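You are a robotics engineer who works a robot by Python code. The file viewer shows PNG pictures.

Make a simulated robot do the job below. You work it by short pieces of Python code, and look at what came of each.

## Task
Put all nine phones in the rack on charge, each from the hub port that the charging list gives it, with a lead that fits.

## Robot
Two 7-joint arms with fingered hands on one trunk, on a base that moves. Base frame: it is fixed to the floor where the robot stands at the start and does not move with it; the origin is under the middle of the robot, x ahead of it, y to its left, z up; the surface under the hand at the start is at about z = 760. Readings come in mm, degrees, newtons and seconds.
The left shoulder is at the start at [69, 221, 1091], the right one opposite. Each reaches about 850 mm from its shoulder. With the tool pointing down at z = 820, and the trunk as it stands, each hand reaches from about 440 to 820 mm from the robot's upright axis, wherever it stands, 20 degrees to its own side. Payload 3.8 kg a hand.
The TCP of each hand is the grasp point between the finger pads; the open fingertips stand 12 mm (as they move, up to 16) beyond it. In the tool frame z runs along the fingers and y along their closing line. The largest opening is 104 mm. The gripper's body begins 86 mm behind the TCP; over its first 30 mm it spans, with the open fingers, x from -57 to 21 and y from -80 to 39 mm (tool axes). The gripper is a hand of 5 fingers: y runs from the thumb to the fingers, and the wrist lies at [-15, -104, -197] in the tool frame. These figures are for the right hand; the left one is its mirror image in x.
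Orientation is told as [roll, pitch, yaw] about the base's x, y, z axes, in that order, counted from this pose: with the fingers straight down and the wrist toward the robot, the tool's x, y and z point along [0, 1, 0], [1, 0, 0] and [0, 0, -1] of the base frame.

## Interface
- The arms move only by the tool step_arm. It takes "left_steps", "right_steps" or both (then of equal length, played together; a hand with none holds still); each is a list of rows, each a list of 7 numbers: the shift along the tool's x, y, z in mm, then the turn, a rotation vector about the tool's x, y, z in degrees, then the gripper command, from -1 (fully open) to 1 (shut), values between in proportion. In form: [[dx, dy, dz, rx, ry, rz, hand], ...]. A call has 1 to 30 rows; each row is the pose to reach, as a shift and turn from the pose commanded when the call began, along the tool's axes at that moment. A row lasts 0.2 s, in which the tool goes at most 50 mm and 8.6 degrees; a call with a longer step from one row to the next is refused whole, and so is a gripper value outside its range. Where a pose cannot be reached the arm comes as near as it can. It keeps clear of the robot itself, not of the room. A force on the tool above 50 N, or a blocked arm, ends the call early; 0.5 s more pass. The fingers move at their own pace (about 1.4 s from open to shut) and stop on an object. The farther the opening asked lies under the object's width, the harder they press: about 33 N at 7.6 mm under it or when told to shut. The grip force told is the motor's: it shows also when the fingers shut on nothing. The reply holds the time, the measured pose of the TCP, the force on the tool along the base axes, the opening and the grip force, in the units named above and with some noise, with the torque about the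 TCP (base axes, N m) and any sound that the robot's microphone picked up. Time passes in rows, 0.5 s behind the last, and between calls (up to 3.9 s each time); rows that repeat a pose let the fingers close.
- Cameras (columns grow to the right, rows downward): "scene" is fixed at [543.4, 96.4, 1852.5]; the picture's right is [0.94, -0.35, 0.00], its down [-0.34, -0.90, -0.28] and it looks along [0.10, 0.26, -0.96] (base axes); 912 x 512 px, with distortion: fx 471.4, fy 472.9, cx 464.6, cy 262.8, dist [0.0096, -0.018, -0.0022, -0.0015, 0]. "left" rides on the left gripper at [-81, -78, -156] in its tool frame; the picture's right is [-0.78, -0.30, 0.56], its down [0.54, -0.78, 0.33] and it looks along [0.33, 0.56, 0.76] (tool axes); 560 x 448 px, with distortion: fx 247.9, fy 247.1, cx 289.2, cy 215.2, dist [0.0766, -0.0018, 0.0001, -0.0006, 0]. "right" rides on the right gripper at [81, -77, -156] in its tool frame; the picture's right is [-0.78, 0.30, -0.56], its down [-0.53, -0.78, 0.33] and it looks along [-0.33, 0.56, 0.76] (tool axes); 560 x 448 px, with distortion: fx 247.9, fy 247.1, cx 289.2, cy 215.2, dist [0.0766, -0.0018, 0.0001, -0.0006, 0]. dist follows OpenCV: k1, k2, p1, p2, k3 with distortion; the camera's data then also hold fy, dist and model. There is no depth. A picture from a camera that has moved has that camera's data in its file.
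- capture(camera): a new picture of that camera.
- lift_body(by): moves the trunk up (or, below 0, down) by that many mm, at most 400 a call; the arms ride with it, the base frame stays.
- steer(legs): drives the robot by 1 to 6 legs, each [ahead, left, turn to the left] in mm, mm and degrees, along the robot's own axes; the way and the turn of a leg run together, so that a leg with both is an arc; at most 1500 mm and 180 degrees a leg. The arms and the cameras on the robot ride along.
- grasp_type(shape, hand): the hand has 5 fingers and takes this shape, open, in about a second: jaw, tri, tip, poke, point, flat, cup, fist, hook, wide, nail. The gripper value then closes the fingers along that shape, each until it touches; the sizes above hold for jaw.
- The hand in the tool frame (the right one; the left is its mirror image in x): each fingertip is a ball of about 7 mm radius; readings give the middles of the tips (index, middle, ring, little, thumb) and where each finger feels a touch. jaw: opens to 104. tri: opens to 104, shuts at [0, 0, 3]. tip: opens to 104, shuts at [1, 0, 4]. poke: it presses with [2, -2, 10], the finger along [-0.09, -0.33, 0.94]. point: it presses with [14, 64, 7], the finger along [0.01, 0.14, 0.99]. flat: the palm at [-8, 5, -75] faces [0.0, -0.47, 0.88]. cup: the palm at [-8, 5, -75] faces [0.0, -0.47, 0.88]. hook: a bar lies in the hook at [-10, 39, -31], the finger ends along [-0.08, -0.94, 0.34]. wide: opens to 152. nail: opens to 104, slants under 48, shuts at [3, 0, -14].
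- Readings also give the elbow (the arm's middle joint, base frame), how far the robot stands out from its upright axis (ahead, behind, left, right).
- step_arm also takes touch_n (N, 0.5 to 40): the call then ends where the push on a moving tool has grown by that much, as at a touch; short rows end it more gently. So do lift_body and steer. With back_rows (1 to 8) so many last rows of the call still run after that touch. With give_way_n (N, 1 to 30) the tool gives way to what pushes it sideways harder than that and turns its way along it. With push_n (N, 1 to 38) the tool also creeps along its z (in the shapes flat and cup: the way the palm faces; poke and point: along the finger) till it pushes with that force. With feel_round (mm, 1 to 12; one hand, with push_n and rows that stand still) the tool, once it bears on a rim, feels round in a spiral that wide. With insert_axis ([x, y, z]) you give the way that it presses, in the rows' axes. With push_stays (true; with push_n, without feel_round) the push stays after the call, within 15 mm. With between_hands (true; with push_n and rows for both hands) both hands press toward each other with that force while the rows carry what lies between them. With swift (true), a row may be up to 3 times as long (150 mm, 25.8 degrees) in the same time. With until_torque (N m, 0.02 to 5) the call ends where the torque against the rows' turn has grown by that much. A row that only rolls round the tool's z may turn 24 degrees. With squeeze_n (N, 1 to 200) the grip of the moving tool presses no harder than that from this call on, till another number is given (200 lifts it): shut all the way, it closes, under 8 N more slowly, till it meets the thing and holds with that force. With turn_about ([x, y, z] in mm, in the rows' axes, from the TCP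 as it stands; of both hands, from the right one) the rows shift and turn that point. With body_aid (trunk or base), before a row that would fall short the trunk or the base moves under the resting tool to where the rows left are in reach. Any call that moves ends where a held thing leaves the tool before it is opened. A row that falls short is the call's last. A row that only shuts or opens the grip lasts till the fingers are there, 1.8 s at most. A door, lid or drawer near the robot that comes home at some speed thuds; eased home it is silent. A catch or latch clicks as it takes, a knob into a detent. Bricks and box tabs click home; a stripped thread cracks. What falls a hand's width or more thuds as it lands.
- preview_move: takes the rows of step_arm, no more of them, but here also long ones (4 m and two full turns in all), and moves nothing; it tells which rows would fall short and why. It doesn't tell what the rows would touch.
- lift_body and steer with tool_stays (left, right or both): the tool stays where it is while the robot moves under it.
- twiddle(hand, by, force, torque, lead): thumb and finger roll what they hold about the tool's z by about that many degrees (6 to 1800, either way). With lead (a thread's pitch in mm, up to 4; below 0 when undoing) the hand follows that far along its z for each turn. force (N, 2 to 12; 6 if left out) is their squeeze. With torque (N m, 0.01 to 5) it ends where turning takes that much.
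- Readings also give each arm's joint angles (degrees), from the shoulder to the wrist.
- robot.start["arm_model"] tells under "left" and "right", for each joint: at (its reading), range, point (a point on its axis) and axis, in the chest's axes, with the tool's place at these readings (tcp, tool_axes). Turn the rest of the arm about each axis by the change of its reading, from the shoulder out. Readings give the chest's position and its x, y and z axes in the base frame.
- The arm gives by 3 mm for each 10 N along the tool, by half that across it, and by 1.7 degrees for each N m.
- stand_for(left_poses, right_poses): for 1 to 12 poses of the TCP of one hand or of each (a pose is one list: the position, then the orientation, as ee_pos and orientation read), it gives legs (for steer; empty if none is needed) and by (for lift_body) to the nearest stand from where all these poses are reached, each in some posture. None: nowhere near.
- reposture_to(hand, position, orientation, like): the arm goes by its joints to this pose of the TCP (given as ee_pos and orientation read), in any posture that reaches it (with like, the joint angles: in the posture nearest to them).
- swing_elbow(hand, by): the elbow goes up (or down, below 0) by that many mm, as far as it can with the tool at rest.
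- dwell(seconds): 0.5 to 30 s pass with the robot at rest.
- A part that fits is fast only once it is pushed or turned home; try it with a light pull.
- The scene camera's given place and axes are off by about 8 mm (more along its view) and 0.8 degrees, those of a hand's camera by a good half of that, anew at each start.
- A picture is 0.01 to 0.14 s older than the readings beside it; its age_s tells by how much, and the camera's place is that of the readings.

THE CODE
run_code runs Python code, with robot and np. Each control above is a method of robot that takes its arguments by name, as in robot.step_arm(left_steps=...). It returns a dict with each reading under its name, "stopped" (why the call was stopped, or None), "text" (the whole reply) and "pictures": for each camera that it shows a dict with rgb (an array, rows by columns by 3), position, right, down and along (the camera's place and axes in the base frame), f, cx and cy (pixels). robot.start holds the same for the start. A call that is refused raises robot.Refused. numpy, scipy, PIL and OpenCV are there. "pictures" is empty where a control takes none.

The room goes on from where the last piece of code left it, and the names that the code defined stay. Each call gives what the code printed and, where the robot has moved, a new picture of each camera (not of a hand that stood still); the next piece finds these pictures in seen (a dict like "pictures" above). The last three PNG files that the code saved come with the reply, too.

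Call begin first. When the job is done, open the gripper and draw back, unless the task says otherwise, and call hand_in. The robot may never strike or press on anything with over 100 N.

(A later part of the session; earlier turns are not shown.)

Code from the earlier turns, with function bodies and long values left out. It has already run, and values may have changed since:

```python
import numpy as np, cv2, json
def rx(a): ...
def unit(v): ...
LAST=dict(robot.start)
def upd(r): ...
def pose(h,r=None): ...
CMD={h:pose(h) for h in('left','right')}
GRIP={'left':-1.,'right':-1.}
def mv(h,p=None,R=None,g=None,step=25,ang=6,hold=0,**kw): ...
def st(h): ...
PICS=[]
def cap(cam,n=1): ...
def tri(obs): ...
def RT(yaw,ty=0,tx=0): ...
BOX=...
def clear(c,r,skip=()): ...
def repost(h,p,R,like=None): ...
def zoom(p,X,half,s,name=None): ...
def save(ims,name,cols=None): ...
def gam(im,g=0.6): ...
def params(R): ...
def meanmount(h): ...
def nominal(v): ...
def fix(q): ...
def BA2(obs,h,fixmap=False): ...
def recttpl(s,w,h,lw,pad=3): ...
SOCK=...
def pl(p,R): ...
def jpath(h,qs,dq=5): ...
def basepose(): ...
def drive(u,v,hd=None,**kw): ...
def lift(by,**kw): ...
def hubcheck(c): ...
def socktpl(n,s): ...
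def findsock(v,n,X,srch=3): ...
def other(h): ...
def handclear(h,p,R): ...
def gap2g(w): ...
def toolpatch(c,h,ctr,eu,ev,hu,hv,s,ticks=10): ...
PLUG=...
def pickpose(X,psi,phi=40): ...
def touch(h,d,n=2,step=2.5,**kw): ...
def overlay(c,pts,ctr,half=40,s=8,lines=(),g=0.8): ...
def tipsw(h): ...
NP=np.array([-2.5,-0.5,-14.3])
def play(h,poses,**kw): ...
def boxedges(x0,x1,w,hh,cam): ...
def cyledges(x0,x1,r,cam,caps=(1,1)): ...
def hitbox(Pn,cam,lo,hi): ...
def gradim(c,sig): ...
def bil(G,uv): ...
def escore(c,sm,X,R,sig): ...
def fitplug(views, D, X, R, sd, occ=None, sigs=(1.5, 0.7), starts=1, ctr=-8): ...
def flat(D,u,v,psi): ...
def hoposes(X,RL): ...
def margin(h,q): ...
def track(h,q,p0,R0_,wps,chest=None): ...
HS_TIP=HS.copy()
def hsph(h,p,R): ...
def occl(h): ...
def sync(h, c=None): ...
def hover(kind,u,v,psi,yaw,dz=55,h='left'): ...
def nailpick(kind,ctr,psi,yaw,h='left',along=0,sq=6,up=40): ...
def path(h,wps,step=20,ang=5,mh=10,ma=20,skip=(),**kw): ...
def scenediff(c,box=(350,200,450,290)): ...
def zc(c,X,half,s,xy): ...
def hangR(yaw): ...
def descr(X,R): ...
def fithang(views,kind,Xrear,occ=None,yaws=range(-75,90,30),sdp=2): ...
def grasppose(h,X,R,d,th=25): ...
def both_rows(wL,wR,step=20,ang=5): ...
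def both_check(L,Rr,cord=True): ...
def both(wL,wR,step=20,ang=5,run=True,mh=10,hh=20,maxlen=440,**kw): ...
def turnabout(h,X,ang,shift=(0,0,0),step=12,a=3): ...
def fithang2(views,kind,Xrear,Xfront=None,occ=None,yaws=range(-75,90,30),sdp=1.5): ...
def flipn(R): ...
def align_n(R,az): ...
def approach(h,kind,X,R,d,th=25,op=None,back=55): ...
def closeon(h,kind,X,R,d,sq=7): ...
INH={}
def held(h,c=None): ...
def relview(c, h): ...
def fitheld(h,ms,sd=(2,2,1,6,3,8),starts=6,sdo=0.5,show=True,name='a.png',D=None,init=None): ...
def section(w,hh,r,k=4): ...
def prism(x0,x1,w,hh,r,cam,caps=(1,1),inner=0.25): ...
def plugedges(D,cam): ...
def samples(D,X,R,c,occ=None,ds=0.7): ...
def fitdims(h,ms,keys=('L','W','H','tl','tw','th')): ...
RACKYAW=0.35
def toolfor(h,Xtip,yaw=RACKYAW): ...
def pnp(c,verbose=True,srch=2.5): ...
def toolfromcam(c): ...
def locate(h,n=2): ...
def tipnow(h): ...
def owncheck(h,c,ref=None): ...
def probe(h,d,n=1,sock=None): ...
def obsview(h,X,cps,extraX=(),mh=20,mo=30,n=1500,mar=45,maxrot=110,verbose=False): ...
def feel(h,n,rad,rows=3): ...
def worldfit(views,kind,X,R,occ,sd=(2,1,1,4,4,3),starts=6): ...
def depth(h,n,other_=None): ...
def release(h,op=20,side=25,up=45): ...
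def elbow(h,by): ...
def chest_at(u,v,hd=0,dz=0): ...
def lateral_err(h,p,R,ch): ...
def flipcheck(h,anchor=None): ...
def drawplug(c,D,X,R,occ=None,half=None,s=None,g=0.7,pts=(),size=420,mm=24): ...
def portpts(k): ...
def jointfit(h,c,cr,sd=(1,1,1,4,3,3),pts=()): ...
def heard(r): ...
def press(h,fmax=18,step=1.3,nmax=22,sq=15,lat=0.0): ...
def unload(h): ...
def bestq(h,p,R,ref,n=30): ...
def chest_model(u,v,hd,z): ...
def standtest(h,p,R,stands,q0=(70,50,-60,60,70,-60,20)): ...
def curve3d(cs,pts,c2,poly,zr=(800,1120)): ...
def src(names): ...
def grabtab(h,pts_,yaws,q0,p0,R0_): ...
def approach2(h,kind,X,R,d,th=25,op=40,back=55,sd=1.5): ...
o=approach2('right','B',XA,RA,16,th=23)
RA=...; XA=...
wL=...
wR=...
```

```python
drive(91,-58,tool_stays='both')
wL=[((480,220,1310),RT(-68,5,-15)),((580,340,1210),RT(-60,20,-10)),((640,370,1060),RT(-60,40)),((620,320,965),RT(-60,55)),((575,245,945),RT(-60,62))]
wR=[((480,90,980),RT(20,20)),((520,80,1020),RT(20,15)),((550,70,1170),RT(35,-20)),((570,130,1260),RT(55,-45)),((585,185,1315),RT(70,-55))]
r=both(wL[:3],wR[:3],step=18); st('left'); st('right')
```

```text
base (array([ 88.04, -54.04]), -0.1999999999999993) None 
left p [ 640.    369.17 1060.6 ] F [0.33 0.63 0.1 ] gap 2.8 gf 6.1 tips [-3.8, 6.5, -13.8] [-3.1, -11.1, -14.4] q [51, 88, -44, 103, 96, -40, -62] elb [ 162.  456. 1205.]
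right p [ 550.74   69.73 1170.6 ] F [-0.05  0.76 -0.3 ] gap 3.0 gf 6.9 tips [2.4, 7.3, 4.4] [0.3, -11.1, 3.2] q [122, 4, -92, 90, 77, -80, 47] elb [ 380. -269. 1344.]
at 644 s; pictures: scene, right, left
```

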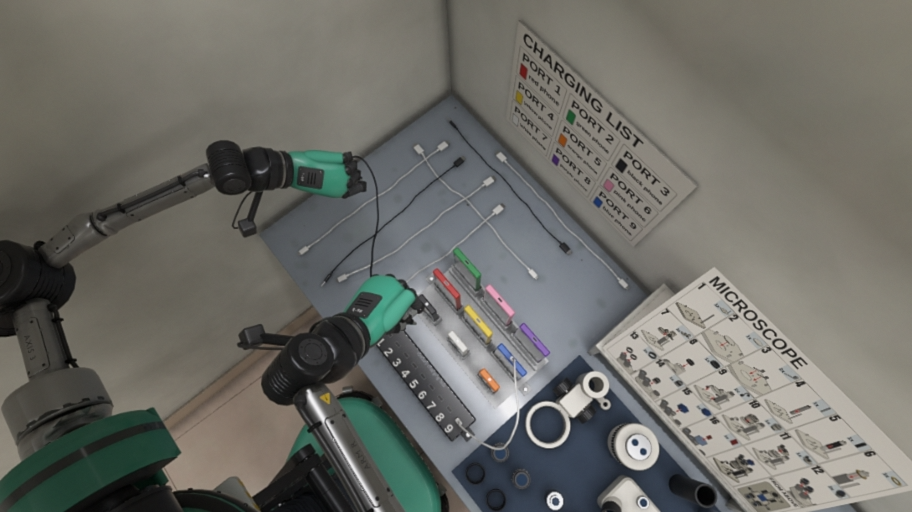

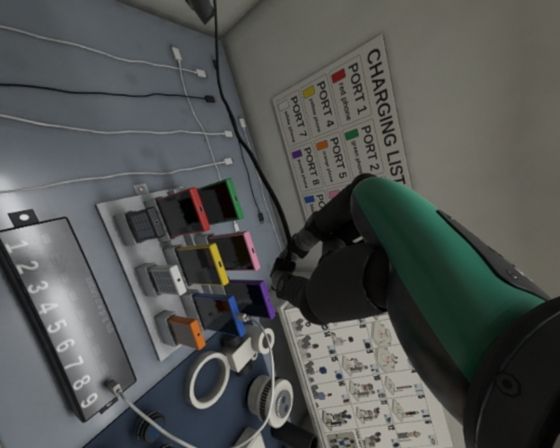

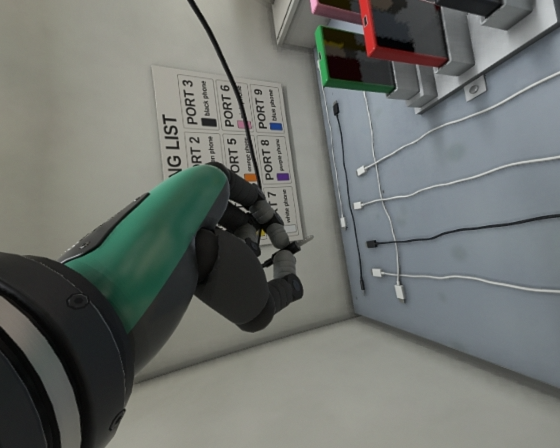

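```python
r=both(wL[3:],wR[3:],step=18); st('left'); st('right')
cl=cap('left',2); p,R=pose('left'); save([gam(zoom(cl,p+R@NP,60,6),0.6)],'a.png')
```

```text
left p [575.34 244.04 944.5 ] F [-0.38 -0.18  0.2 ] gap 2.5 gf 6.8 tips [-3.8, 6.5, -13.8] [-3.1, -11.1, -14.4] q [38, 89, -64, 132, -15, -35, 25] elb [ 154.  457. 1182.]
right p [ 583.91  186.69 1316.3 ] F [-0.33 -0.63  0.2 ] gap 3.0 gf 7.3 tips [2.4, 7.3, 4.4] [0.3, -11.1, 3.2] q [134, -15, -89, 65, 72, -67, 1] elb [ 332. -175. 1381.]
at 647 s; pictures: scene, right, left, a.png
```

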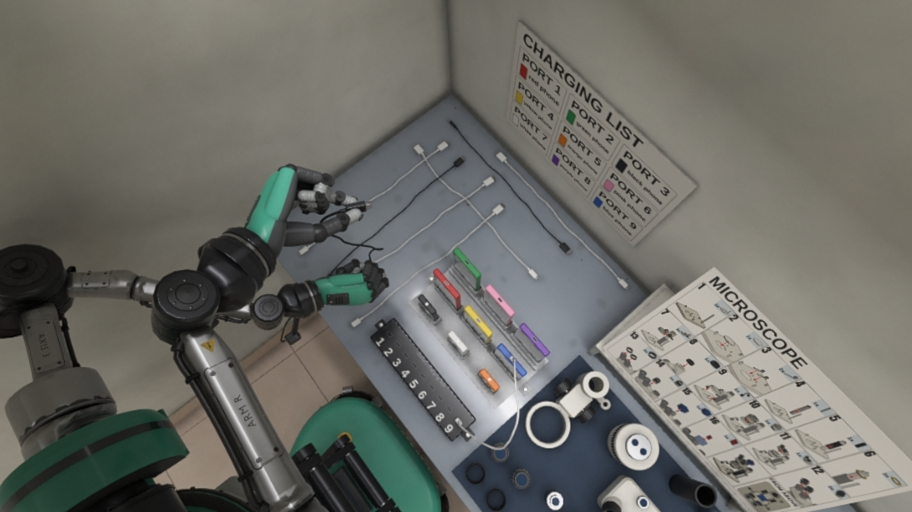

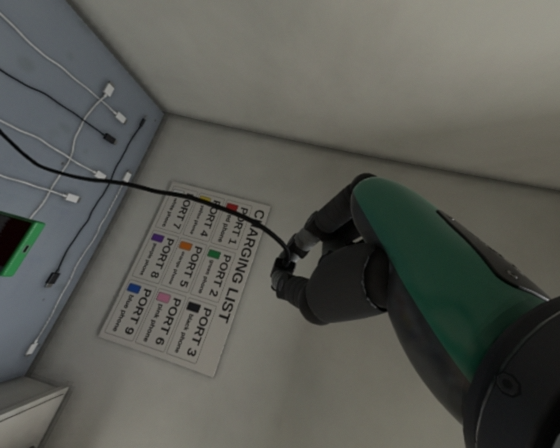

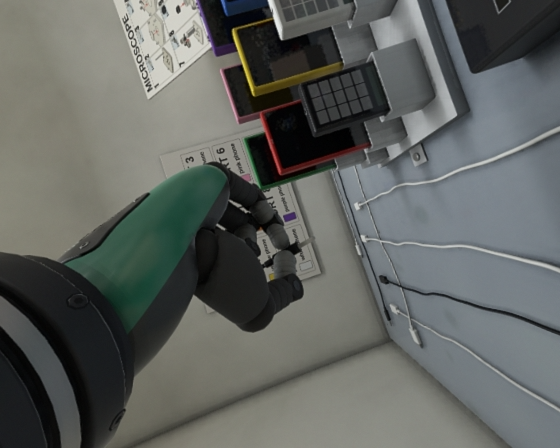

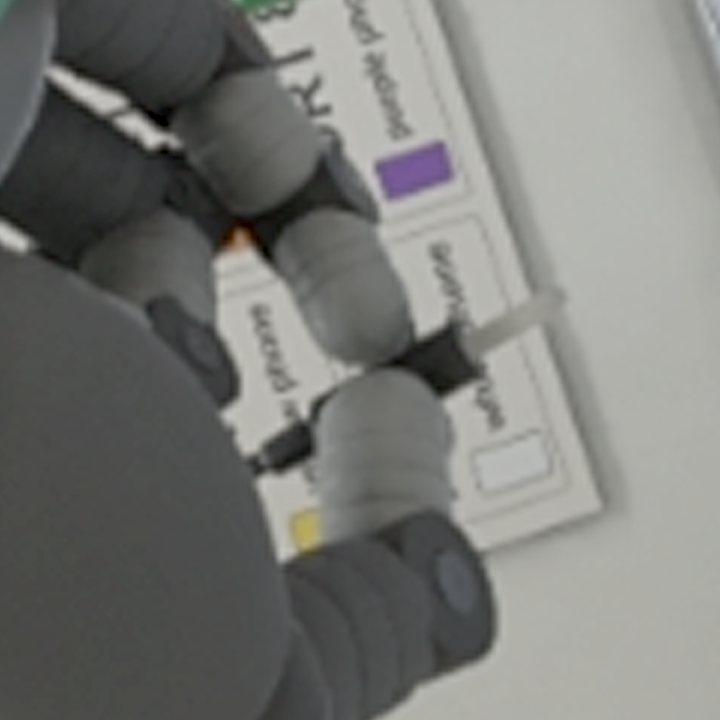

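```python
p,R=CMD['left']
r=path('left',[(p+[-10,-15,-18],R)],step=8)
mv('left',g=gap2g(35),hold=4)
p,R=CMD['left']
r=path('left',[(p+[-45,10,25],R),(p+[-50,50,45],RT(-40,20))],step=10); upd(robot.dwell(seconds=2)); st('left')
```

```text
left p [514.19 277.94 972.4 ] F [ 0.96 -0.88 -0.3 ] gap 34.5 gf 0.0 tips [-3.3, 25.3, -14.2] [-0.7, -25.0, -15.2] q [33, 104, -42, 132, 69, -34, 1] elb [ 121.  454. 1260.]
at 656 s; pictures: scene, left
```

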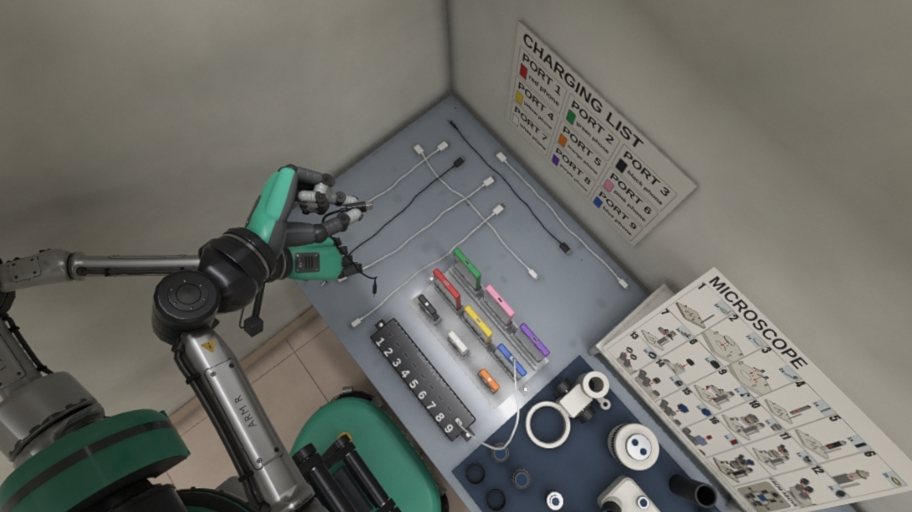

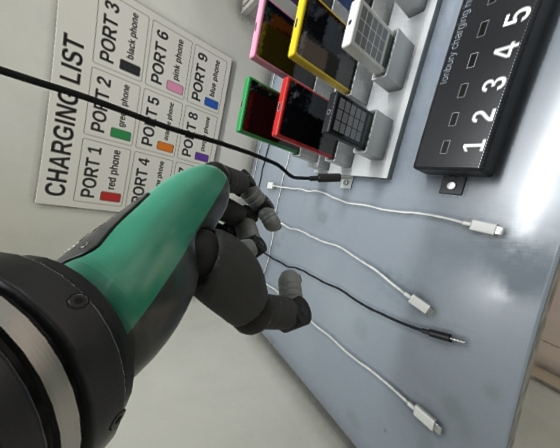

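```python
vA=cap('left',2)
r=path('left',[((540,370,980),RT(-20,0))],step=20)
upd(robot.grasp_type(shape='tip',hand='left')); GRIP['left']=-1; mv('left',g=gap2g(40),hold=2)
q=bestq('left',np.array([560,360,980.]),RT(-10,-20),[60,55,-50,100,70,-60,20]); print(q)
st('left')
```

```text
[  4.08  62.77  16.07  97.06  87.05 -72.43  -4.  ]
left p [540.44 370.83 978.6 ] F [ 0.97  0.93 -0.4 ] gap 37.8 gf 0.1 tips [0.5, 27.0, 4.5] [-0.2, -28.1, 2.8] q [35, 101, -42, 108, 104, -41, -12] elb [ 129.  453. 1250.]
at 661 s; pictures: scene, left
```

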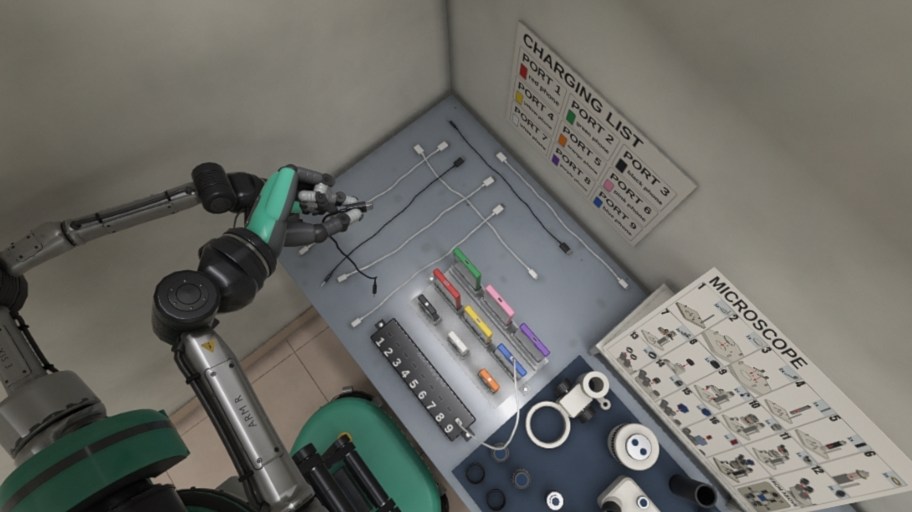

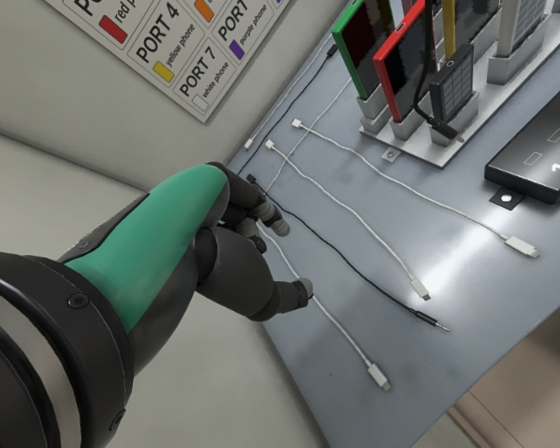

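```python
vB=cap('left',2); cs=cap('scene',2)
X0,e=tri([(vA,(330,179)),(vB,(444,129)),(cs,(375,287))]); print(X0,e)
repost('left',np.array([560,360,980.]),RT(-10,-20),q)
r=path('left',[(X0+[-10,70,45],RT(-10,-25))],step=20)
v1=cap('left',2)
r=path('left',[(X0+[5,70,15],RT(-25,15,-25))],step=20)
v2=cap('left',2); st('left')
save([gam(zoom(v,X0,40,6),0.7) for v in(vA,v1,v2)],'a.png')
```

```text
[543.57 208.65 919.72] [1.5, 2.5, 1.2]
 None
left p [559.85 360.37 980.9 ] F [-0.42 -0.59 -1.6 ] gap 38.4 gf 0.0 tips [0.5, 27.0, 4.5] [-0.2, -28.1, 2.8] q [4, 63, 16, 97, 87, -72, -4] elb [ 153.  427. 1077.]
left p [548.31 278.89 935.5 ] F [-0.39 -0.5  -0.5 ] gap 38.4 gf 0.0 tips [0.5, 27.0, 4.5] [-0.2, -28.1, 2.8] q [-23, 44, 23, 126, 58, -40, -25] elb [  58.  380. 1018.]
at 667 s; pictures: scene, left, a.png
```

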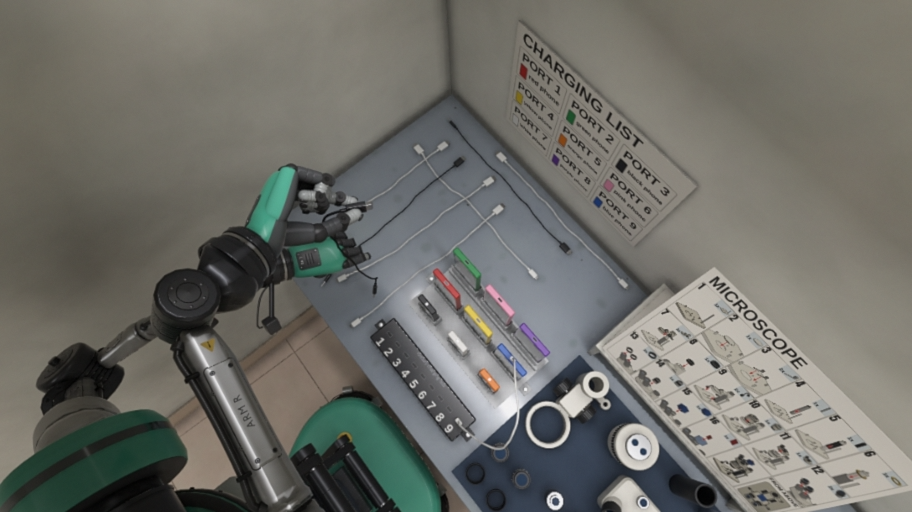

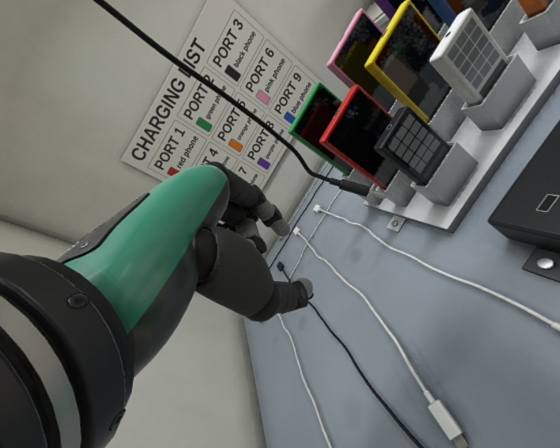

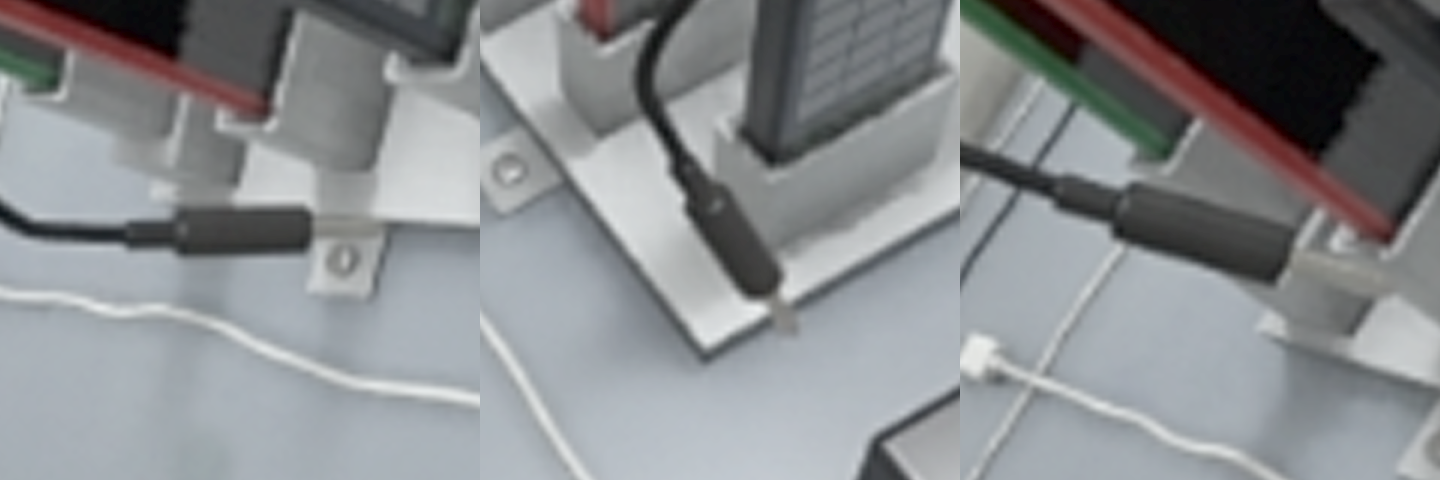

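```python
Xr,e=tri([(vA,zc(vA,X0,40,6,(182,233))),(v1,zc(v1,X0,40,6,(708-480,203))),(v2,zc(v2,X0,40,6,(1124-960,212)))]); print(Xr,e)
Xf,e=tri([(vA,zc(vA,X0,40,6,(307,228))),(v1,zc(v1,X0,40,6,(762-480,282))),(v2,zc(v2,X0,40,6,(1283-960,258)))]); print(Xf,e,np.linalg.norm(Xf-Xr))
XJ,RJ=fithang2([vA,v1,v2],'J',Xr,Xf)
save([drawplug(v,PLUG['J'],XJ,RJ) for v in(vA,v1,v2)],'a.png')
```

```text
[545.68 210.34 930.31] [0.4, 0.3, 0.8]
[536.71 205.13 912.29] [0.7, 0.2, 1.1] 20.793296255420984
[(732, ' yaw -4.1'), (732, ' yaw -4.1'), (732, ' yaw -4.1')]
front [537.  205.4 912.5] axis [-0.45 -0.24 -0.86] yaw -4.1
at 667 s; pictures: a.png
```

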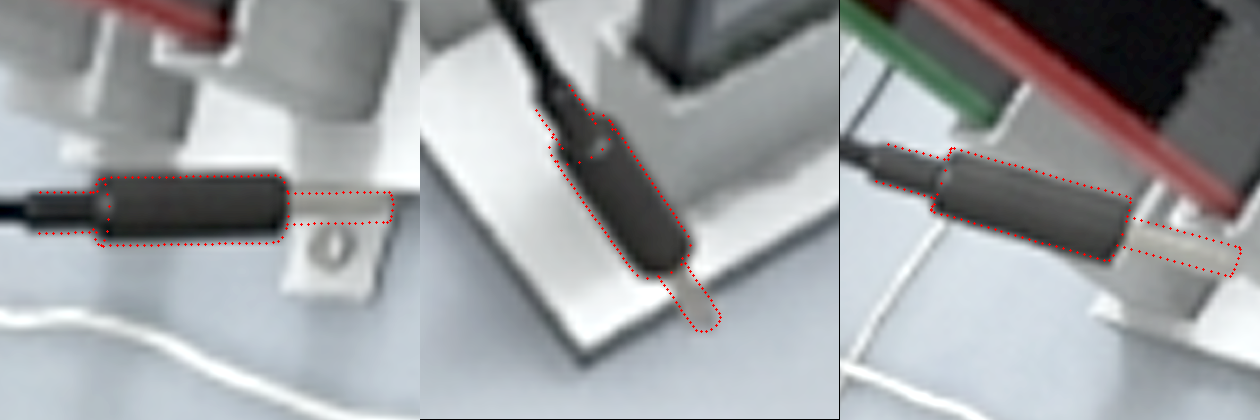

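```python
PLUG['J'].update(W=7.2,H=7.2,L=20.8,rd=4.2)
def jframe(a,az):
    a=unit(a); n=np.array([np.cos(np.radians(az)),np.sin(np.radians(az)),0]); n=unit(n-a*(n@a)); return np.array([a,np.cross(n,a),n]).T
def cordclear(h,p,R,cord):
    c,r=hsph(h,p,R); d=np.linalg.norm(c[9:,None]-cord[None],axis=2)-r[9:,None]; return round(d.min(),1)
cord=np.r_[np.linspace(Xr,[557,216,952],4),np.linspace([557,216,952],[540,205,1290],40)]
for az in(-60,-40,-20,0,20,40):
  for th in(25,15):
    R=jframe(RJ[:,0],az); pg,Rg=grasppose('left',XJ,R,12,th); pre=pg+R[:,1]*55+[0,0,8]
    q,m,ba,em,_=track('left',LAST['left_joint angles'],*CMD['left'],[(pre,Rg),(pg,Rg)])
    print(az,th,params(Rg).round(),q.round(),round(m),round(em,1),ba,'cord',cordclear('left',pg,Rg,cord))
```

```text
-60 25 [-59. -56.   1.] [  80.   47. -100.   47.  155.  -95.  -49.] 2 17.3 (68.7, 'lwall', 12) cord 15.8
-60 15 [-60. -46.   1.] [  46.   41.  -26.   61.  102. -105.  -36.] 7 0.3 (67.8, 'lwall', 12) cord 11.3
-40 25 [-32. -53.  16.] [ 41.  43. -22.  65. 103. -99. -17.] 11 0.1 (72.9, 'lwall', 12) cord 15.8
-40 15 [-36. -44.  13.] [ 39.  47. -22.  74. 100. -95. -18.] 16 0.1 (71.5, 'lwall', 12) cord 11.4
-20 25 [ -8. -47.  27.] [ 30.  49. -16.  81.  98. -89.   3.] 22 0.1 (76.2, 'lwall', 12) cord 15.7
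-20 15 [-14. -38.  23.] [ 31.  51. -17.  87.  92. -88.   3.] 22 0.1 (75.7, 'lwall', 12) cord 11.3
0 25 [ 14. -38.  33.] [ 21.  50.  -7.  95.  84. -84.  26.] 20 0.1 (84.7, 'lwall', 12) cord 15.5
0 15 [  8. -29.  30.] [ 25.  50. -11.  98.  77. -88.  26.] 19 0.1 (83.5, 'lwall', 12) cord -13.3
20 25 [ 34. -26.  34.] [ 16.  44.   0. 107.  63. -92.  51.] 18 0.0 (105.2, 'lwall', 12) cord -7.1
20 15 [ 28. -18.  32.] [ 23.  43.  -6. 106.  57. -99.  49.] 16 0.1 (102.5, 'lwall', 12) cord -1.5
40 25 [ 53. -15.  31.] [  19.   35.   -1.  114.   41. -106.   71.] 7 0.1 (121.5, 'lwall', 12) cord 1.2
40 15 [48. -6. 30.] [  28.   41.  -13.  109.   45. -110.   71.] 5 0.1 (112.6, 'lwall', 12) cord -13.3
at 667 s; pictures: none, as the robot has not moved
```

```python
RJ=jframe(RJ[:,0],-28)
o=approach2('left','J',XJ,RJ,12,th=23,sd=1.0)
if o: XJ,RJ=o; print(descr(XJ,RJ))
```

```text
grasp [544.67 209.81 924.73] [-18.36 -48.2   22.57]
pre [-0.04 -0.58  0.5   0.    2.64 -0.06] 0.86
in [-0.06  0.82  1.27  0.    2.56 -0.04] 0.95
in2 [ 0.   -0.24 -0.5   0.    2.62 -0.34] 1.02
tips in plug frame [[-14.5, 2.6, 16.7], [-10.5, 2.8, -18.3]]
left p [547.38 211.03 924.1 ] F [-0.51 -0.24  0.7 ] gap 18.2 gf 0.1 tips [0.2, 16.8, 3.3] [0.7, -18.4, 3.7] q [36, 45, -18, 74, 97, -95, -5] elb [ 259.  366. 1040.]
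front [537.2 205.2 912.6] axis [-0.56 -0.17 -0.81] yaw -39.5
at 674 s; pictures: scene, left, a.png
```

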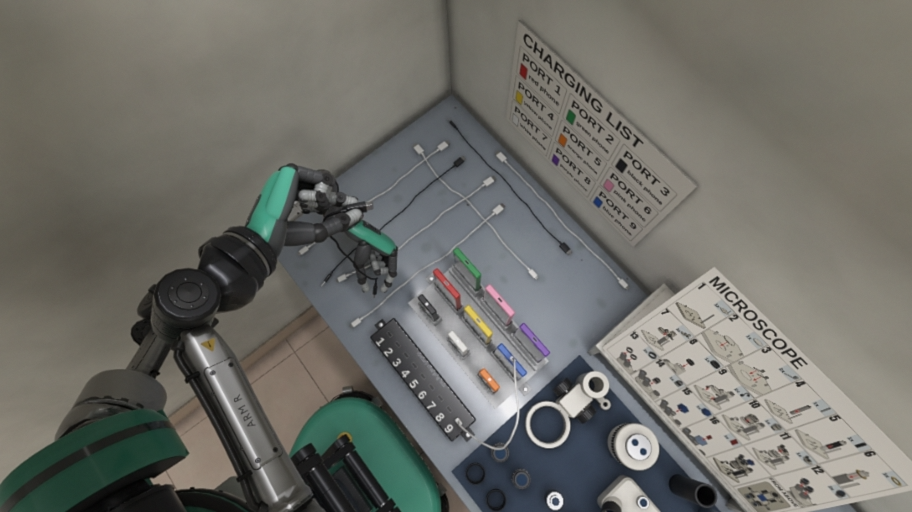

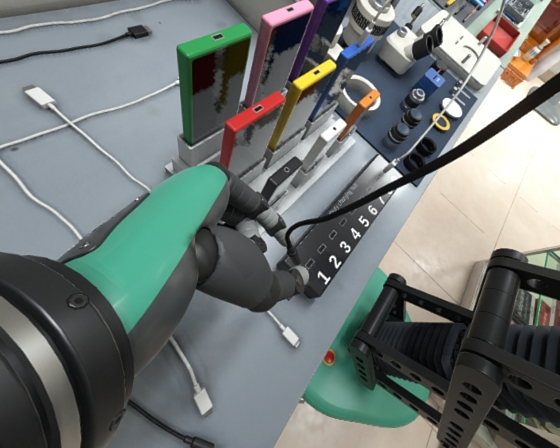

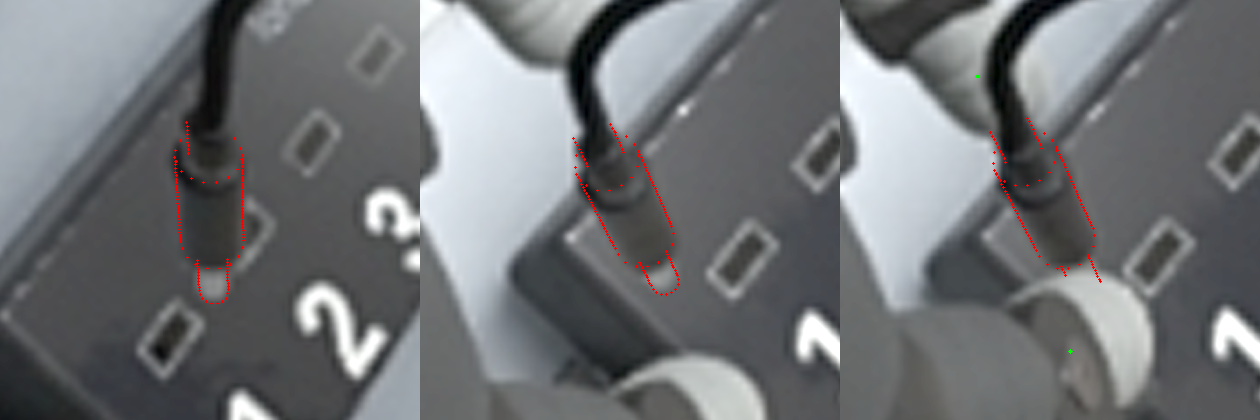

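```python
mid=XJ-RJ[:,0]*10.4; RJ=jframe([-0.46,-0.235,-0.855],-28); XJ=mid+RJ[:,0]*10.4
c=cap('left',2); X2,R2,x,s_=fitplug([c],PLUG['J'],XJ,RJ,[0.3,1,1,0,0,0],occl('left'),(1.2,0.7),starts=2); print(x,s_, ((tipsw('left')-X2)@R2).round(1))
XJ,RJ=X2,R2
closeon('left','J',XJ,RJ,12,sq=6)
```

```text
[-0.07  0.17  1.3   0.    0.    0.  ] 0.8958485908641786 [[-12.3   2.4  15.7]
 [-12.7   2.6 -19.5]]
left p [546.9  208.23 924.2 ] F [-0.03  0.22 -0.4 ] gap 1.1 gf 5.9 tips [-2.4, 7.7, 4.8] [-0.9, -11.2, 2.6] q [36, 45, -18, 75, 97, -95, -4] elb [ 261.  365. 1040.]
at 677 s; pictures: scene, left, a.png
```

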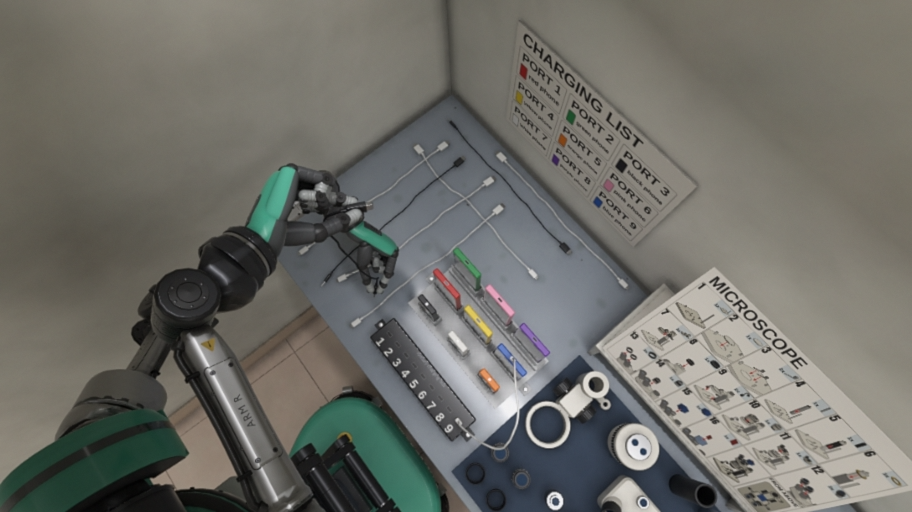

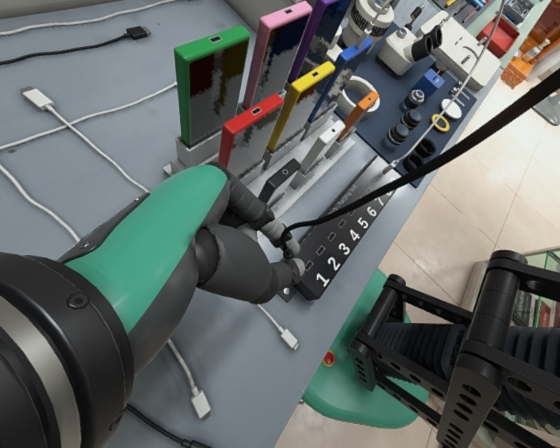

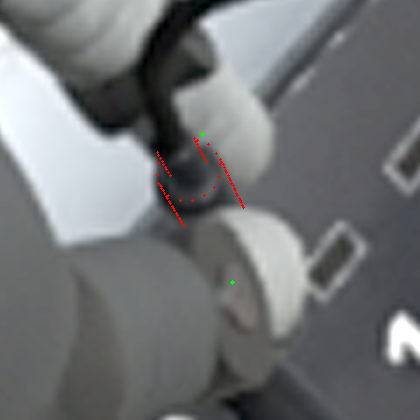

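```python
wL=[((590,280,980),RT(-20,-30,10)),((700,230,1100),RT(-20,-5,-35)),((761,110,1175),RT(-20,0,-60))]
wR=[((610,120,1290),RT(55,-30)),((670,20,1240),RT(28,10)),((700,0,1200),RT(15,25))]
r=both(wL,wR,step=20); st('left'); st('right')
m1=relview(cap('left',2),'right'); p,R=pose('right'); save([gam(zoom(PICS[-2],p,40,8),0.7)],'a.png')
```

```text
left p [ 760.75  107.76 1179.5 ] F [-0.51 -0.24 -0.3 ] gap 0.2 gf 5.6 tips [-1.9, 6.0, 4.5] [-1.4, -11.8, 3.0] q [39, 28, -14, 103, 32, -31, 6] elb [ 296.  295. 1006.]
right p [ 700.2    -1.73 1198.3 ] F [0.13 0.06 0.  ] gap 1.2 gf 7.2 tips [1.9, 6.6, 4.6] [1.1, -11.6, 3.8] q [107, 18, -80, 66, 91, -64, 44] elb [ 402. -344. 1273.]
at 682 s; pictures: scene, right, left, a.png
```

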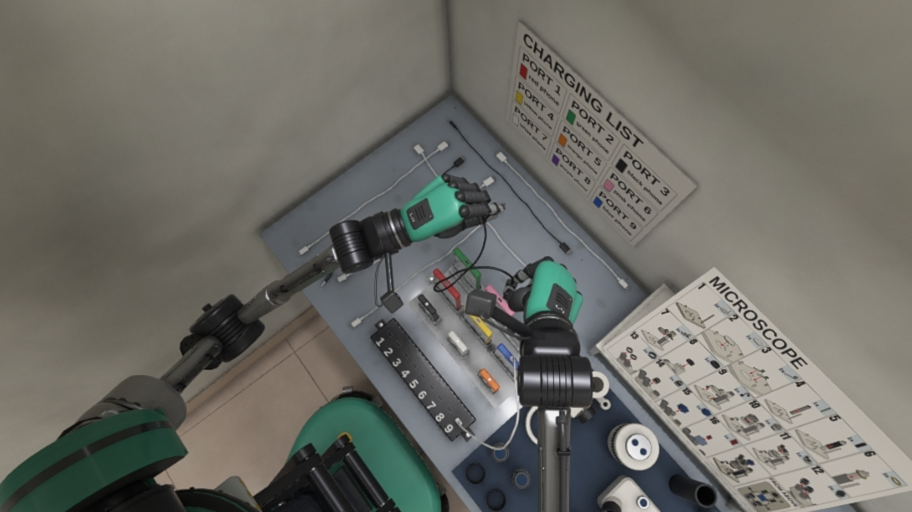

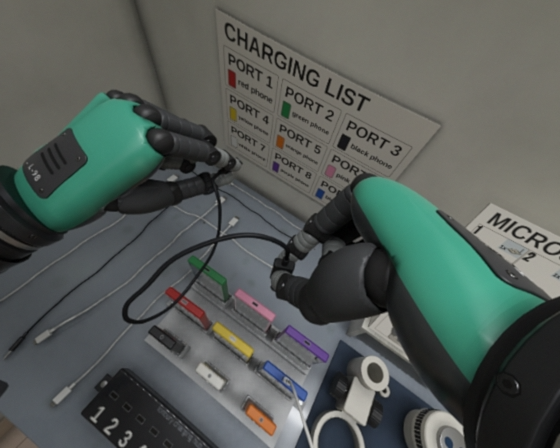

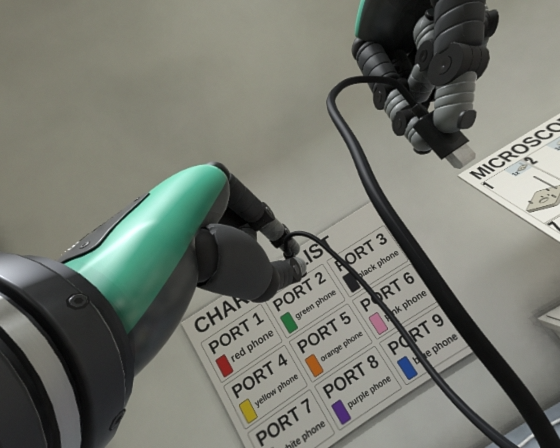

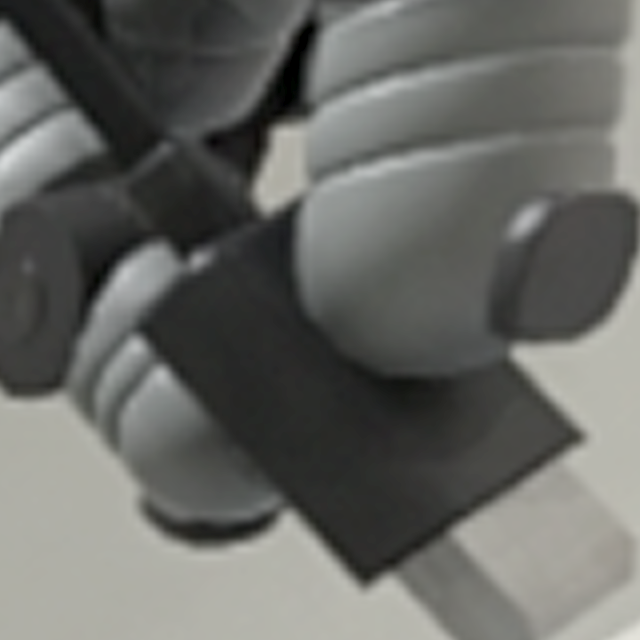

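```python
m0=relview(cap('right',2),'right')
r=path('right',[((700,0,1200),RT(65,10))],ang=5)
m2=relview(cap('left',2),'right')
X,R=fitheld('right',[m1,m2,m0]); st('right'); st('left')
```

```text
fits [(-1168, [-8.4, -3.7, 23.0]), (-1115, [-7.3, -4.1, 23.6]), (-1108, [-7.6, -4.0, 23.4])] delta [-2.76  1.21 -2.28 -6.95  1.75 -7.62] offs [-0.21 -0.34 -0.04 -0.03  0.29 -0.14]
tip [-8.37 -3.67 23.05] axis [-0.46 -0.08  0.88] n [0.06 0.99 0.12] pinch [-12.9    0.04  -0.46]
right p [ 698.5     0.36 1197.9 ] F [ 0.91 -0.12  0.2 ] gap 3.1 gf 6.8 tips [1.9, 4.6, 3.1] [0.0, -12.4, 3.3] q [110, -10, -68, 11, 105, -85, -35] elb [ 390. -201. 1295.]
left p [ 760.79  107.86 1179.1 ] F [ 0.15 -0.48  0.2 ] gap 1.2 gf 3.6 tips [-0.5, 7.4, 4.2] [0.2, -11.5, 3.0] q [39, 28, -14, 103, 32, -30, 6] elb [ 299.  295. 1009.]
at 686 s; pictures: scene, right, a.png
```

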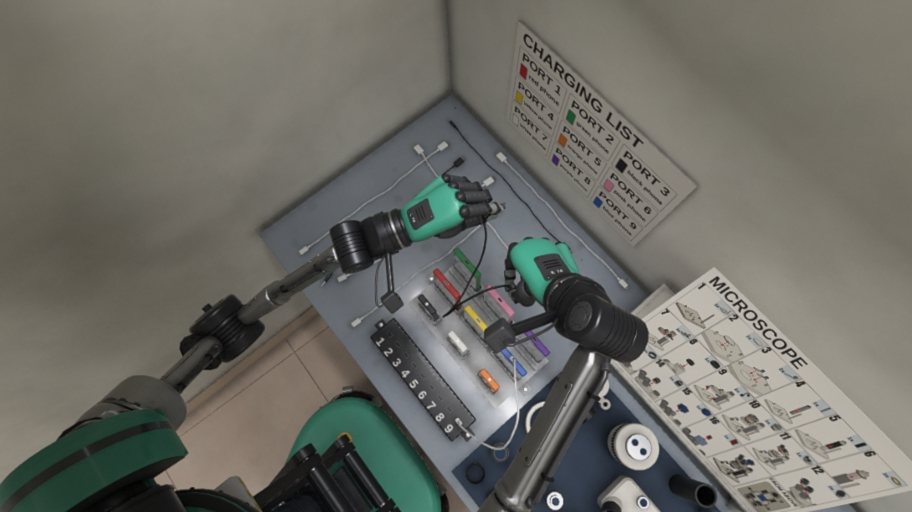

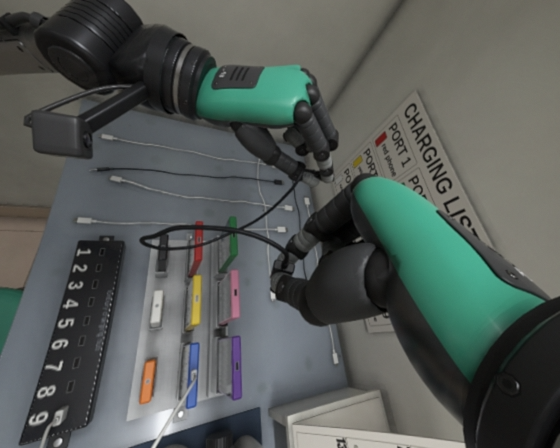

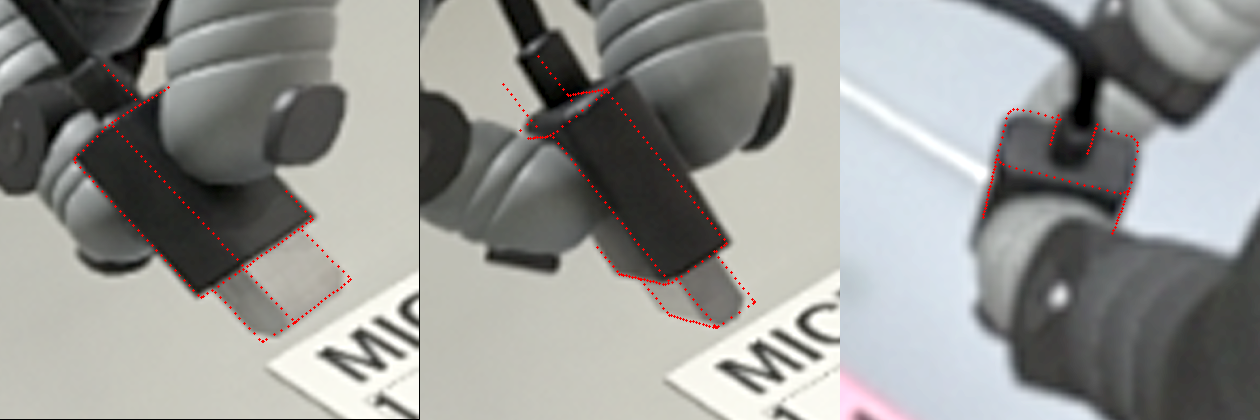

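```python
m3=relview(cap('right',2),'right')
init=INH['right'][:2]
X,R=fitheld('right',[m1,m2,m3],sd=(2,2,2,8,8,8),starts=10,sdo=0.6,init=init)
save([gam(zoom(m,np.array([0,0,0.]),30,7),0.6) for m in(m0,m3)],'b.png')
```

```text
fits [(-1283, [-9.5, -3.2, 22.0]), (-1283, [-9.5, -3.1, 22.0]), (-1281, [-9.6, -3.2, 21.9])] delta [-0.36 -0.38 -1.21  0.91 -3.72 -2.79] offs [0.32 0.22 0.48 0.2  0.08 0.23]
tip [-9.47 -3.22 22.01] axis [-0.5  -0.01  0.87] n [0.08 1.   0.05] pinch [-13.1   -0.32  -0.87]
at 687 s; pictures: a.png, b.png
```

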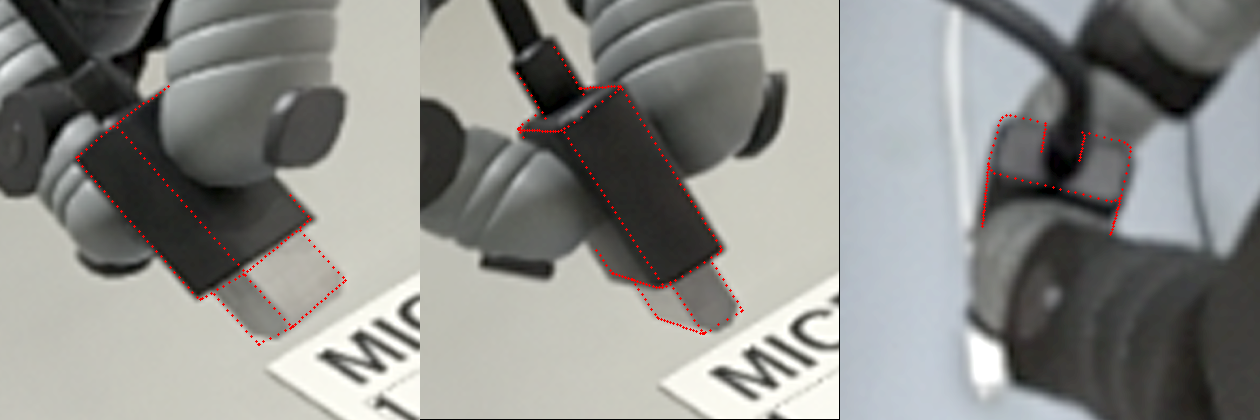

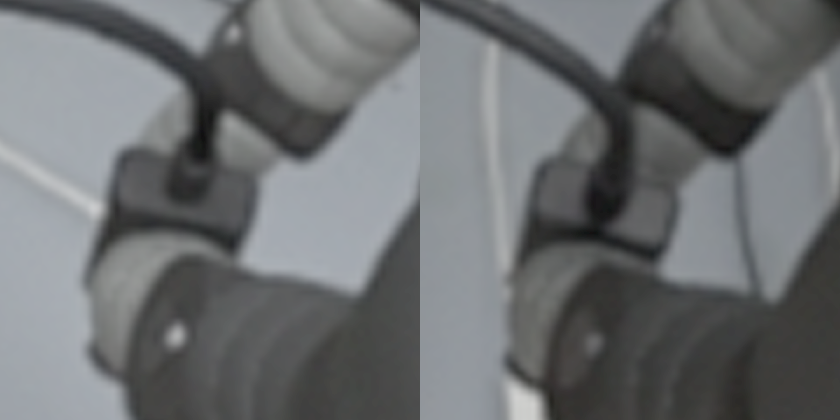

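```python
wL=[((720,150,1190),RT(-20,-10,-30)),((690,80,1200),RT(-15,-25))]
wR=[((690,-60,1190),RT(35,5,-25)),((751,-30,1175),RT(20,0,-60))]
r=both(wL,wR,step=20); st('left'); st('right')
if r is not None:
    j1=relview(cap('right',2),'left'); j0=relview(cap('left',2),'left')
    r=path('left',[((690,80,1200),RT(-65,-10))],ang=5)
    j2=relview(cap('right',2),'left'); j3=relview(cap('left',2),'left')
    X,R=fitheld('left',[j1,j2,j3],sd=(2,2,2,8,8,8),starts=8,sdo=0.6); st('left')
```

```text
left p [ 688.09   81.63 1197.4 ] F [-0.51 -0.24  0.2 ] gap 1.7 gf 2.9 tips [-0.5, 7.4, 4.2] [0.2, -11.5, 3.0] q [75, 25, -22, 79, 61, -96, 24] elb [ 389.  273. 1139.]
right p [ 748.65  -31.94 1175.9 ] F [ 0.19 -0.07 -0.7 ] gap 1.7 gf 7.1 tips [0.8, 6.7, 4.0] [-0.7, -11.2, 3.3] q [72, 28, -67, 98, -14, -44, 78] elb [ 373. -393. 1114.]
fits [(-927, [13.6, -1.5, 26.1]), (-927, [13.3, -1.5, 26.2]), (-825, [15.7, -2.6, 24.9])] delta [ 1.59  1.76 -0.33 -0.    3.38  2.5 ] offs [-0.43  0.55  0.71 -0.13 -0.3  -0.17]
tip [13.57 -1.46 26.11] axis [ 0.43 -0.03  0.9 ] n [0.01 1.   0.03] pinch [-13.01  -2.63  -1.28]
left p [ 691.09   78.74 1199.2 ] F [ 0.55  0.34 -0.4 ] gap 1.7 gf 3.5 tips [-0.5, 7.4, 4.2] [0.2, -11.5, 3.0] q [92, 15, -28, 45, 73, -106, -35] elb [ 411.  226. 1217.]
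at 694 s; pictures: scene, right, left, a.png
```

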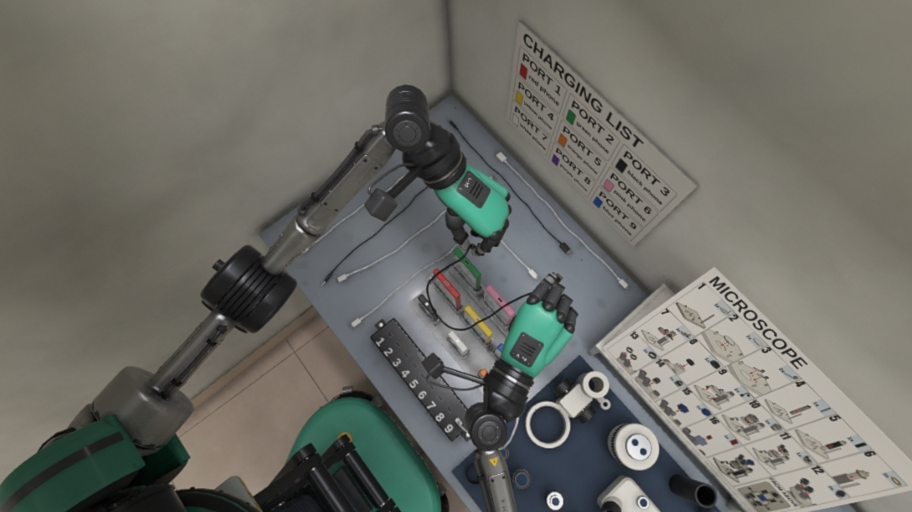

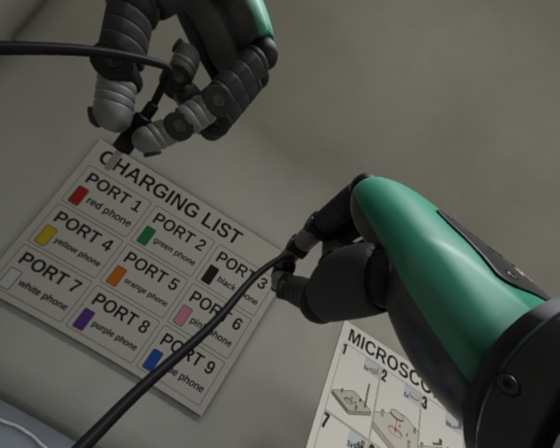

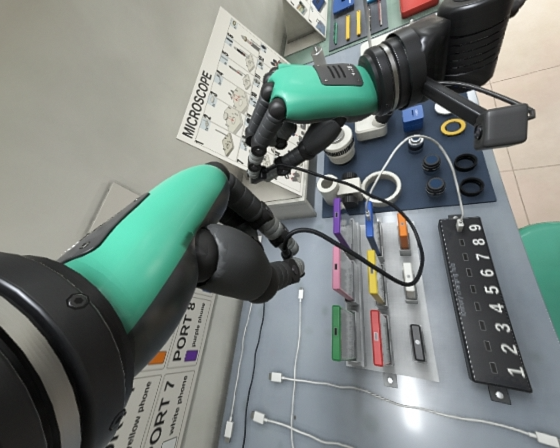

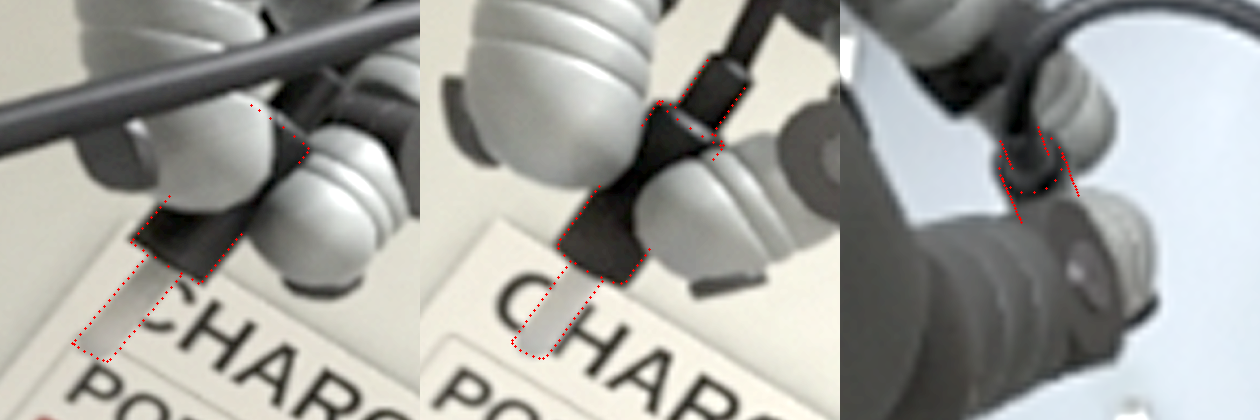

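```python
BOX['arch']=([500,-215,760],[670,-112,1012]); BOX['p9']=([501,-112,760],[513,-88,870]); BOX['pblue']=([650,-112,900],[668,-69,990])
def toolfor(h,Xtip,yaw=RACKYAW):
    X,Rin,kind=INH[h]; Rp=hangR(yaw); R=Rp@Rin.T; return np.asarray(Xtip,float)-R@(X+Rin[:,0]*PLUG[kind]['tl']),R
S=SOCK['orange']
for yaw in(-20,0,20,35,50):
    p,R=toolfor('left',S+[0,0,-13],yaw); p2=p+[0,0,40]
    q,m,ba,em,_=track('left',LAST['left_joint angles'],*CMD['left'],[(p+[0,0,150],R),(p,R)])
    print(yaw,params(R).round(),clear(*hsph('left',p,R),('row1',)),clear(*hsph('left',p,R),('row2','pblue','arch')),q.round(),round(m),ba,round(em,1))
print(HS_TIP)
```

```text
-20 [-21. -26.  -2.] (-2.2, 'pblue', 2) (7.5, 'row1', 5) [ 35.  20. -37.  99.  42. -66.  29.] 13 (129.9, 'arch', 11) 0.2
0 [ -1. -26.  -2.] (1.9, 'pblue', 2) (7.6, 'row1', 5) [ 34.  21. -43. 106.  22. -69.  59.] 13 (100.9, 'arch', 11) 0.1
20 [ 19. -26.  -2.] (12.4, 'pblue', 1) (6.6, 'row1', 5) [ 37.  19. -51. 107.   6. -80.  84.] 13 (66.5, 'arch', 11) 0.2
35 [ 34. -26.  -2.] (13.4, 'arch', 9) (5.5, 'row1', 5) [ 39.  15. -55. 105.  -3. -90.  99.] 6 (43.0, 'arch', 11) 0.1
50 [ 49. -26.  -2.] (-1.6, 'arch', 23) (4.8, 'row1', 5) [  48.   12.  -64.   99.   -2. -102.  117.] 2 (26.4, 'arch', 11) 0.1
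[[   0.    17.     3.     7. ]
 [   0.    25.    -8.     7.5]
 [   0.    34.   -32.     8.5]
 [   3.    31.   -60.     9. ]
 [   5.    30.   -85.    11. ]
 [   0.   -18.     3.     7.5]
 [   0.   -27.   -14.     9. ]
 [   0.   -34.   -47.    12. ]
 [   3.   -35.   -65.    20. ]
 [   4.   -45.   -85.    22. ]
 [  -9.    -3.   -47.     7. ]
 [  -9.     3.   -30.     7.5]
 [  -9.    28.   -32.     9. ]
 [ -26.    -7.   -55.     7. ]
 [ -26.     0.   -37.     7.5]
 [ -27.    25.   -38.     9. ]
 [ -38.    -8.   -62.     7. ]
 [ -40.    -2.   -45.     7.5]
 [ -43.    20.   -48.     9. ]
 [ -42.    15.   -88.    15. ]
 [ -15.    15.   -90.    18. ]
 [ -38.   -30.  -110.    20. ]
 [   0.   -30.  -110.    24. ]
 [ -15.   -50.  -125.    40. ]
 [ -15.  -104.  -197.    55. ]
 [  81.   -77.  -156.    28. ]
 [  45.   -75.  -156.    12. ]]
at 694 s; pictures: none, as the robot has not moved
```

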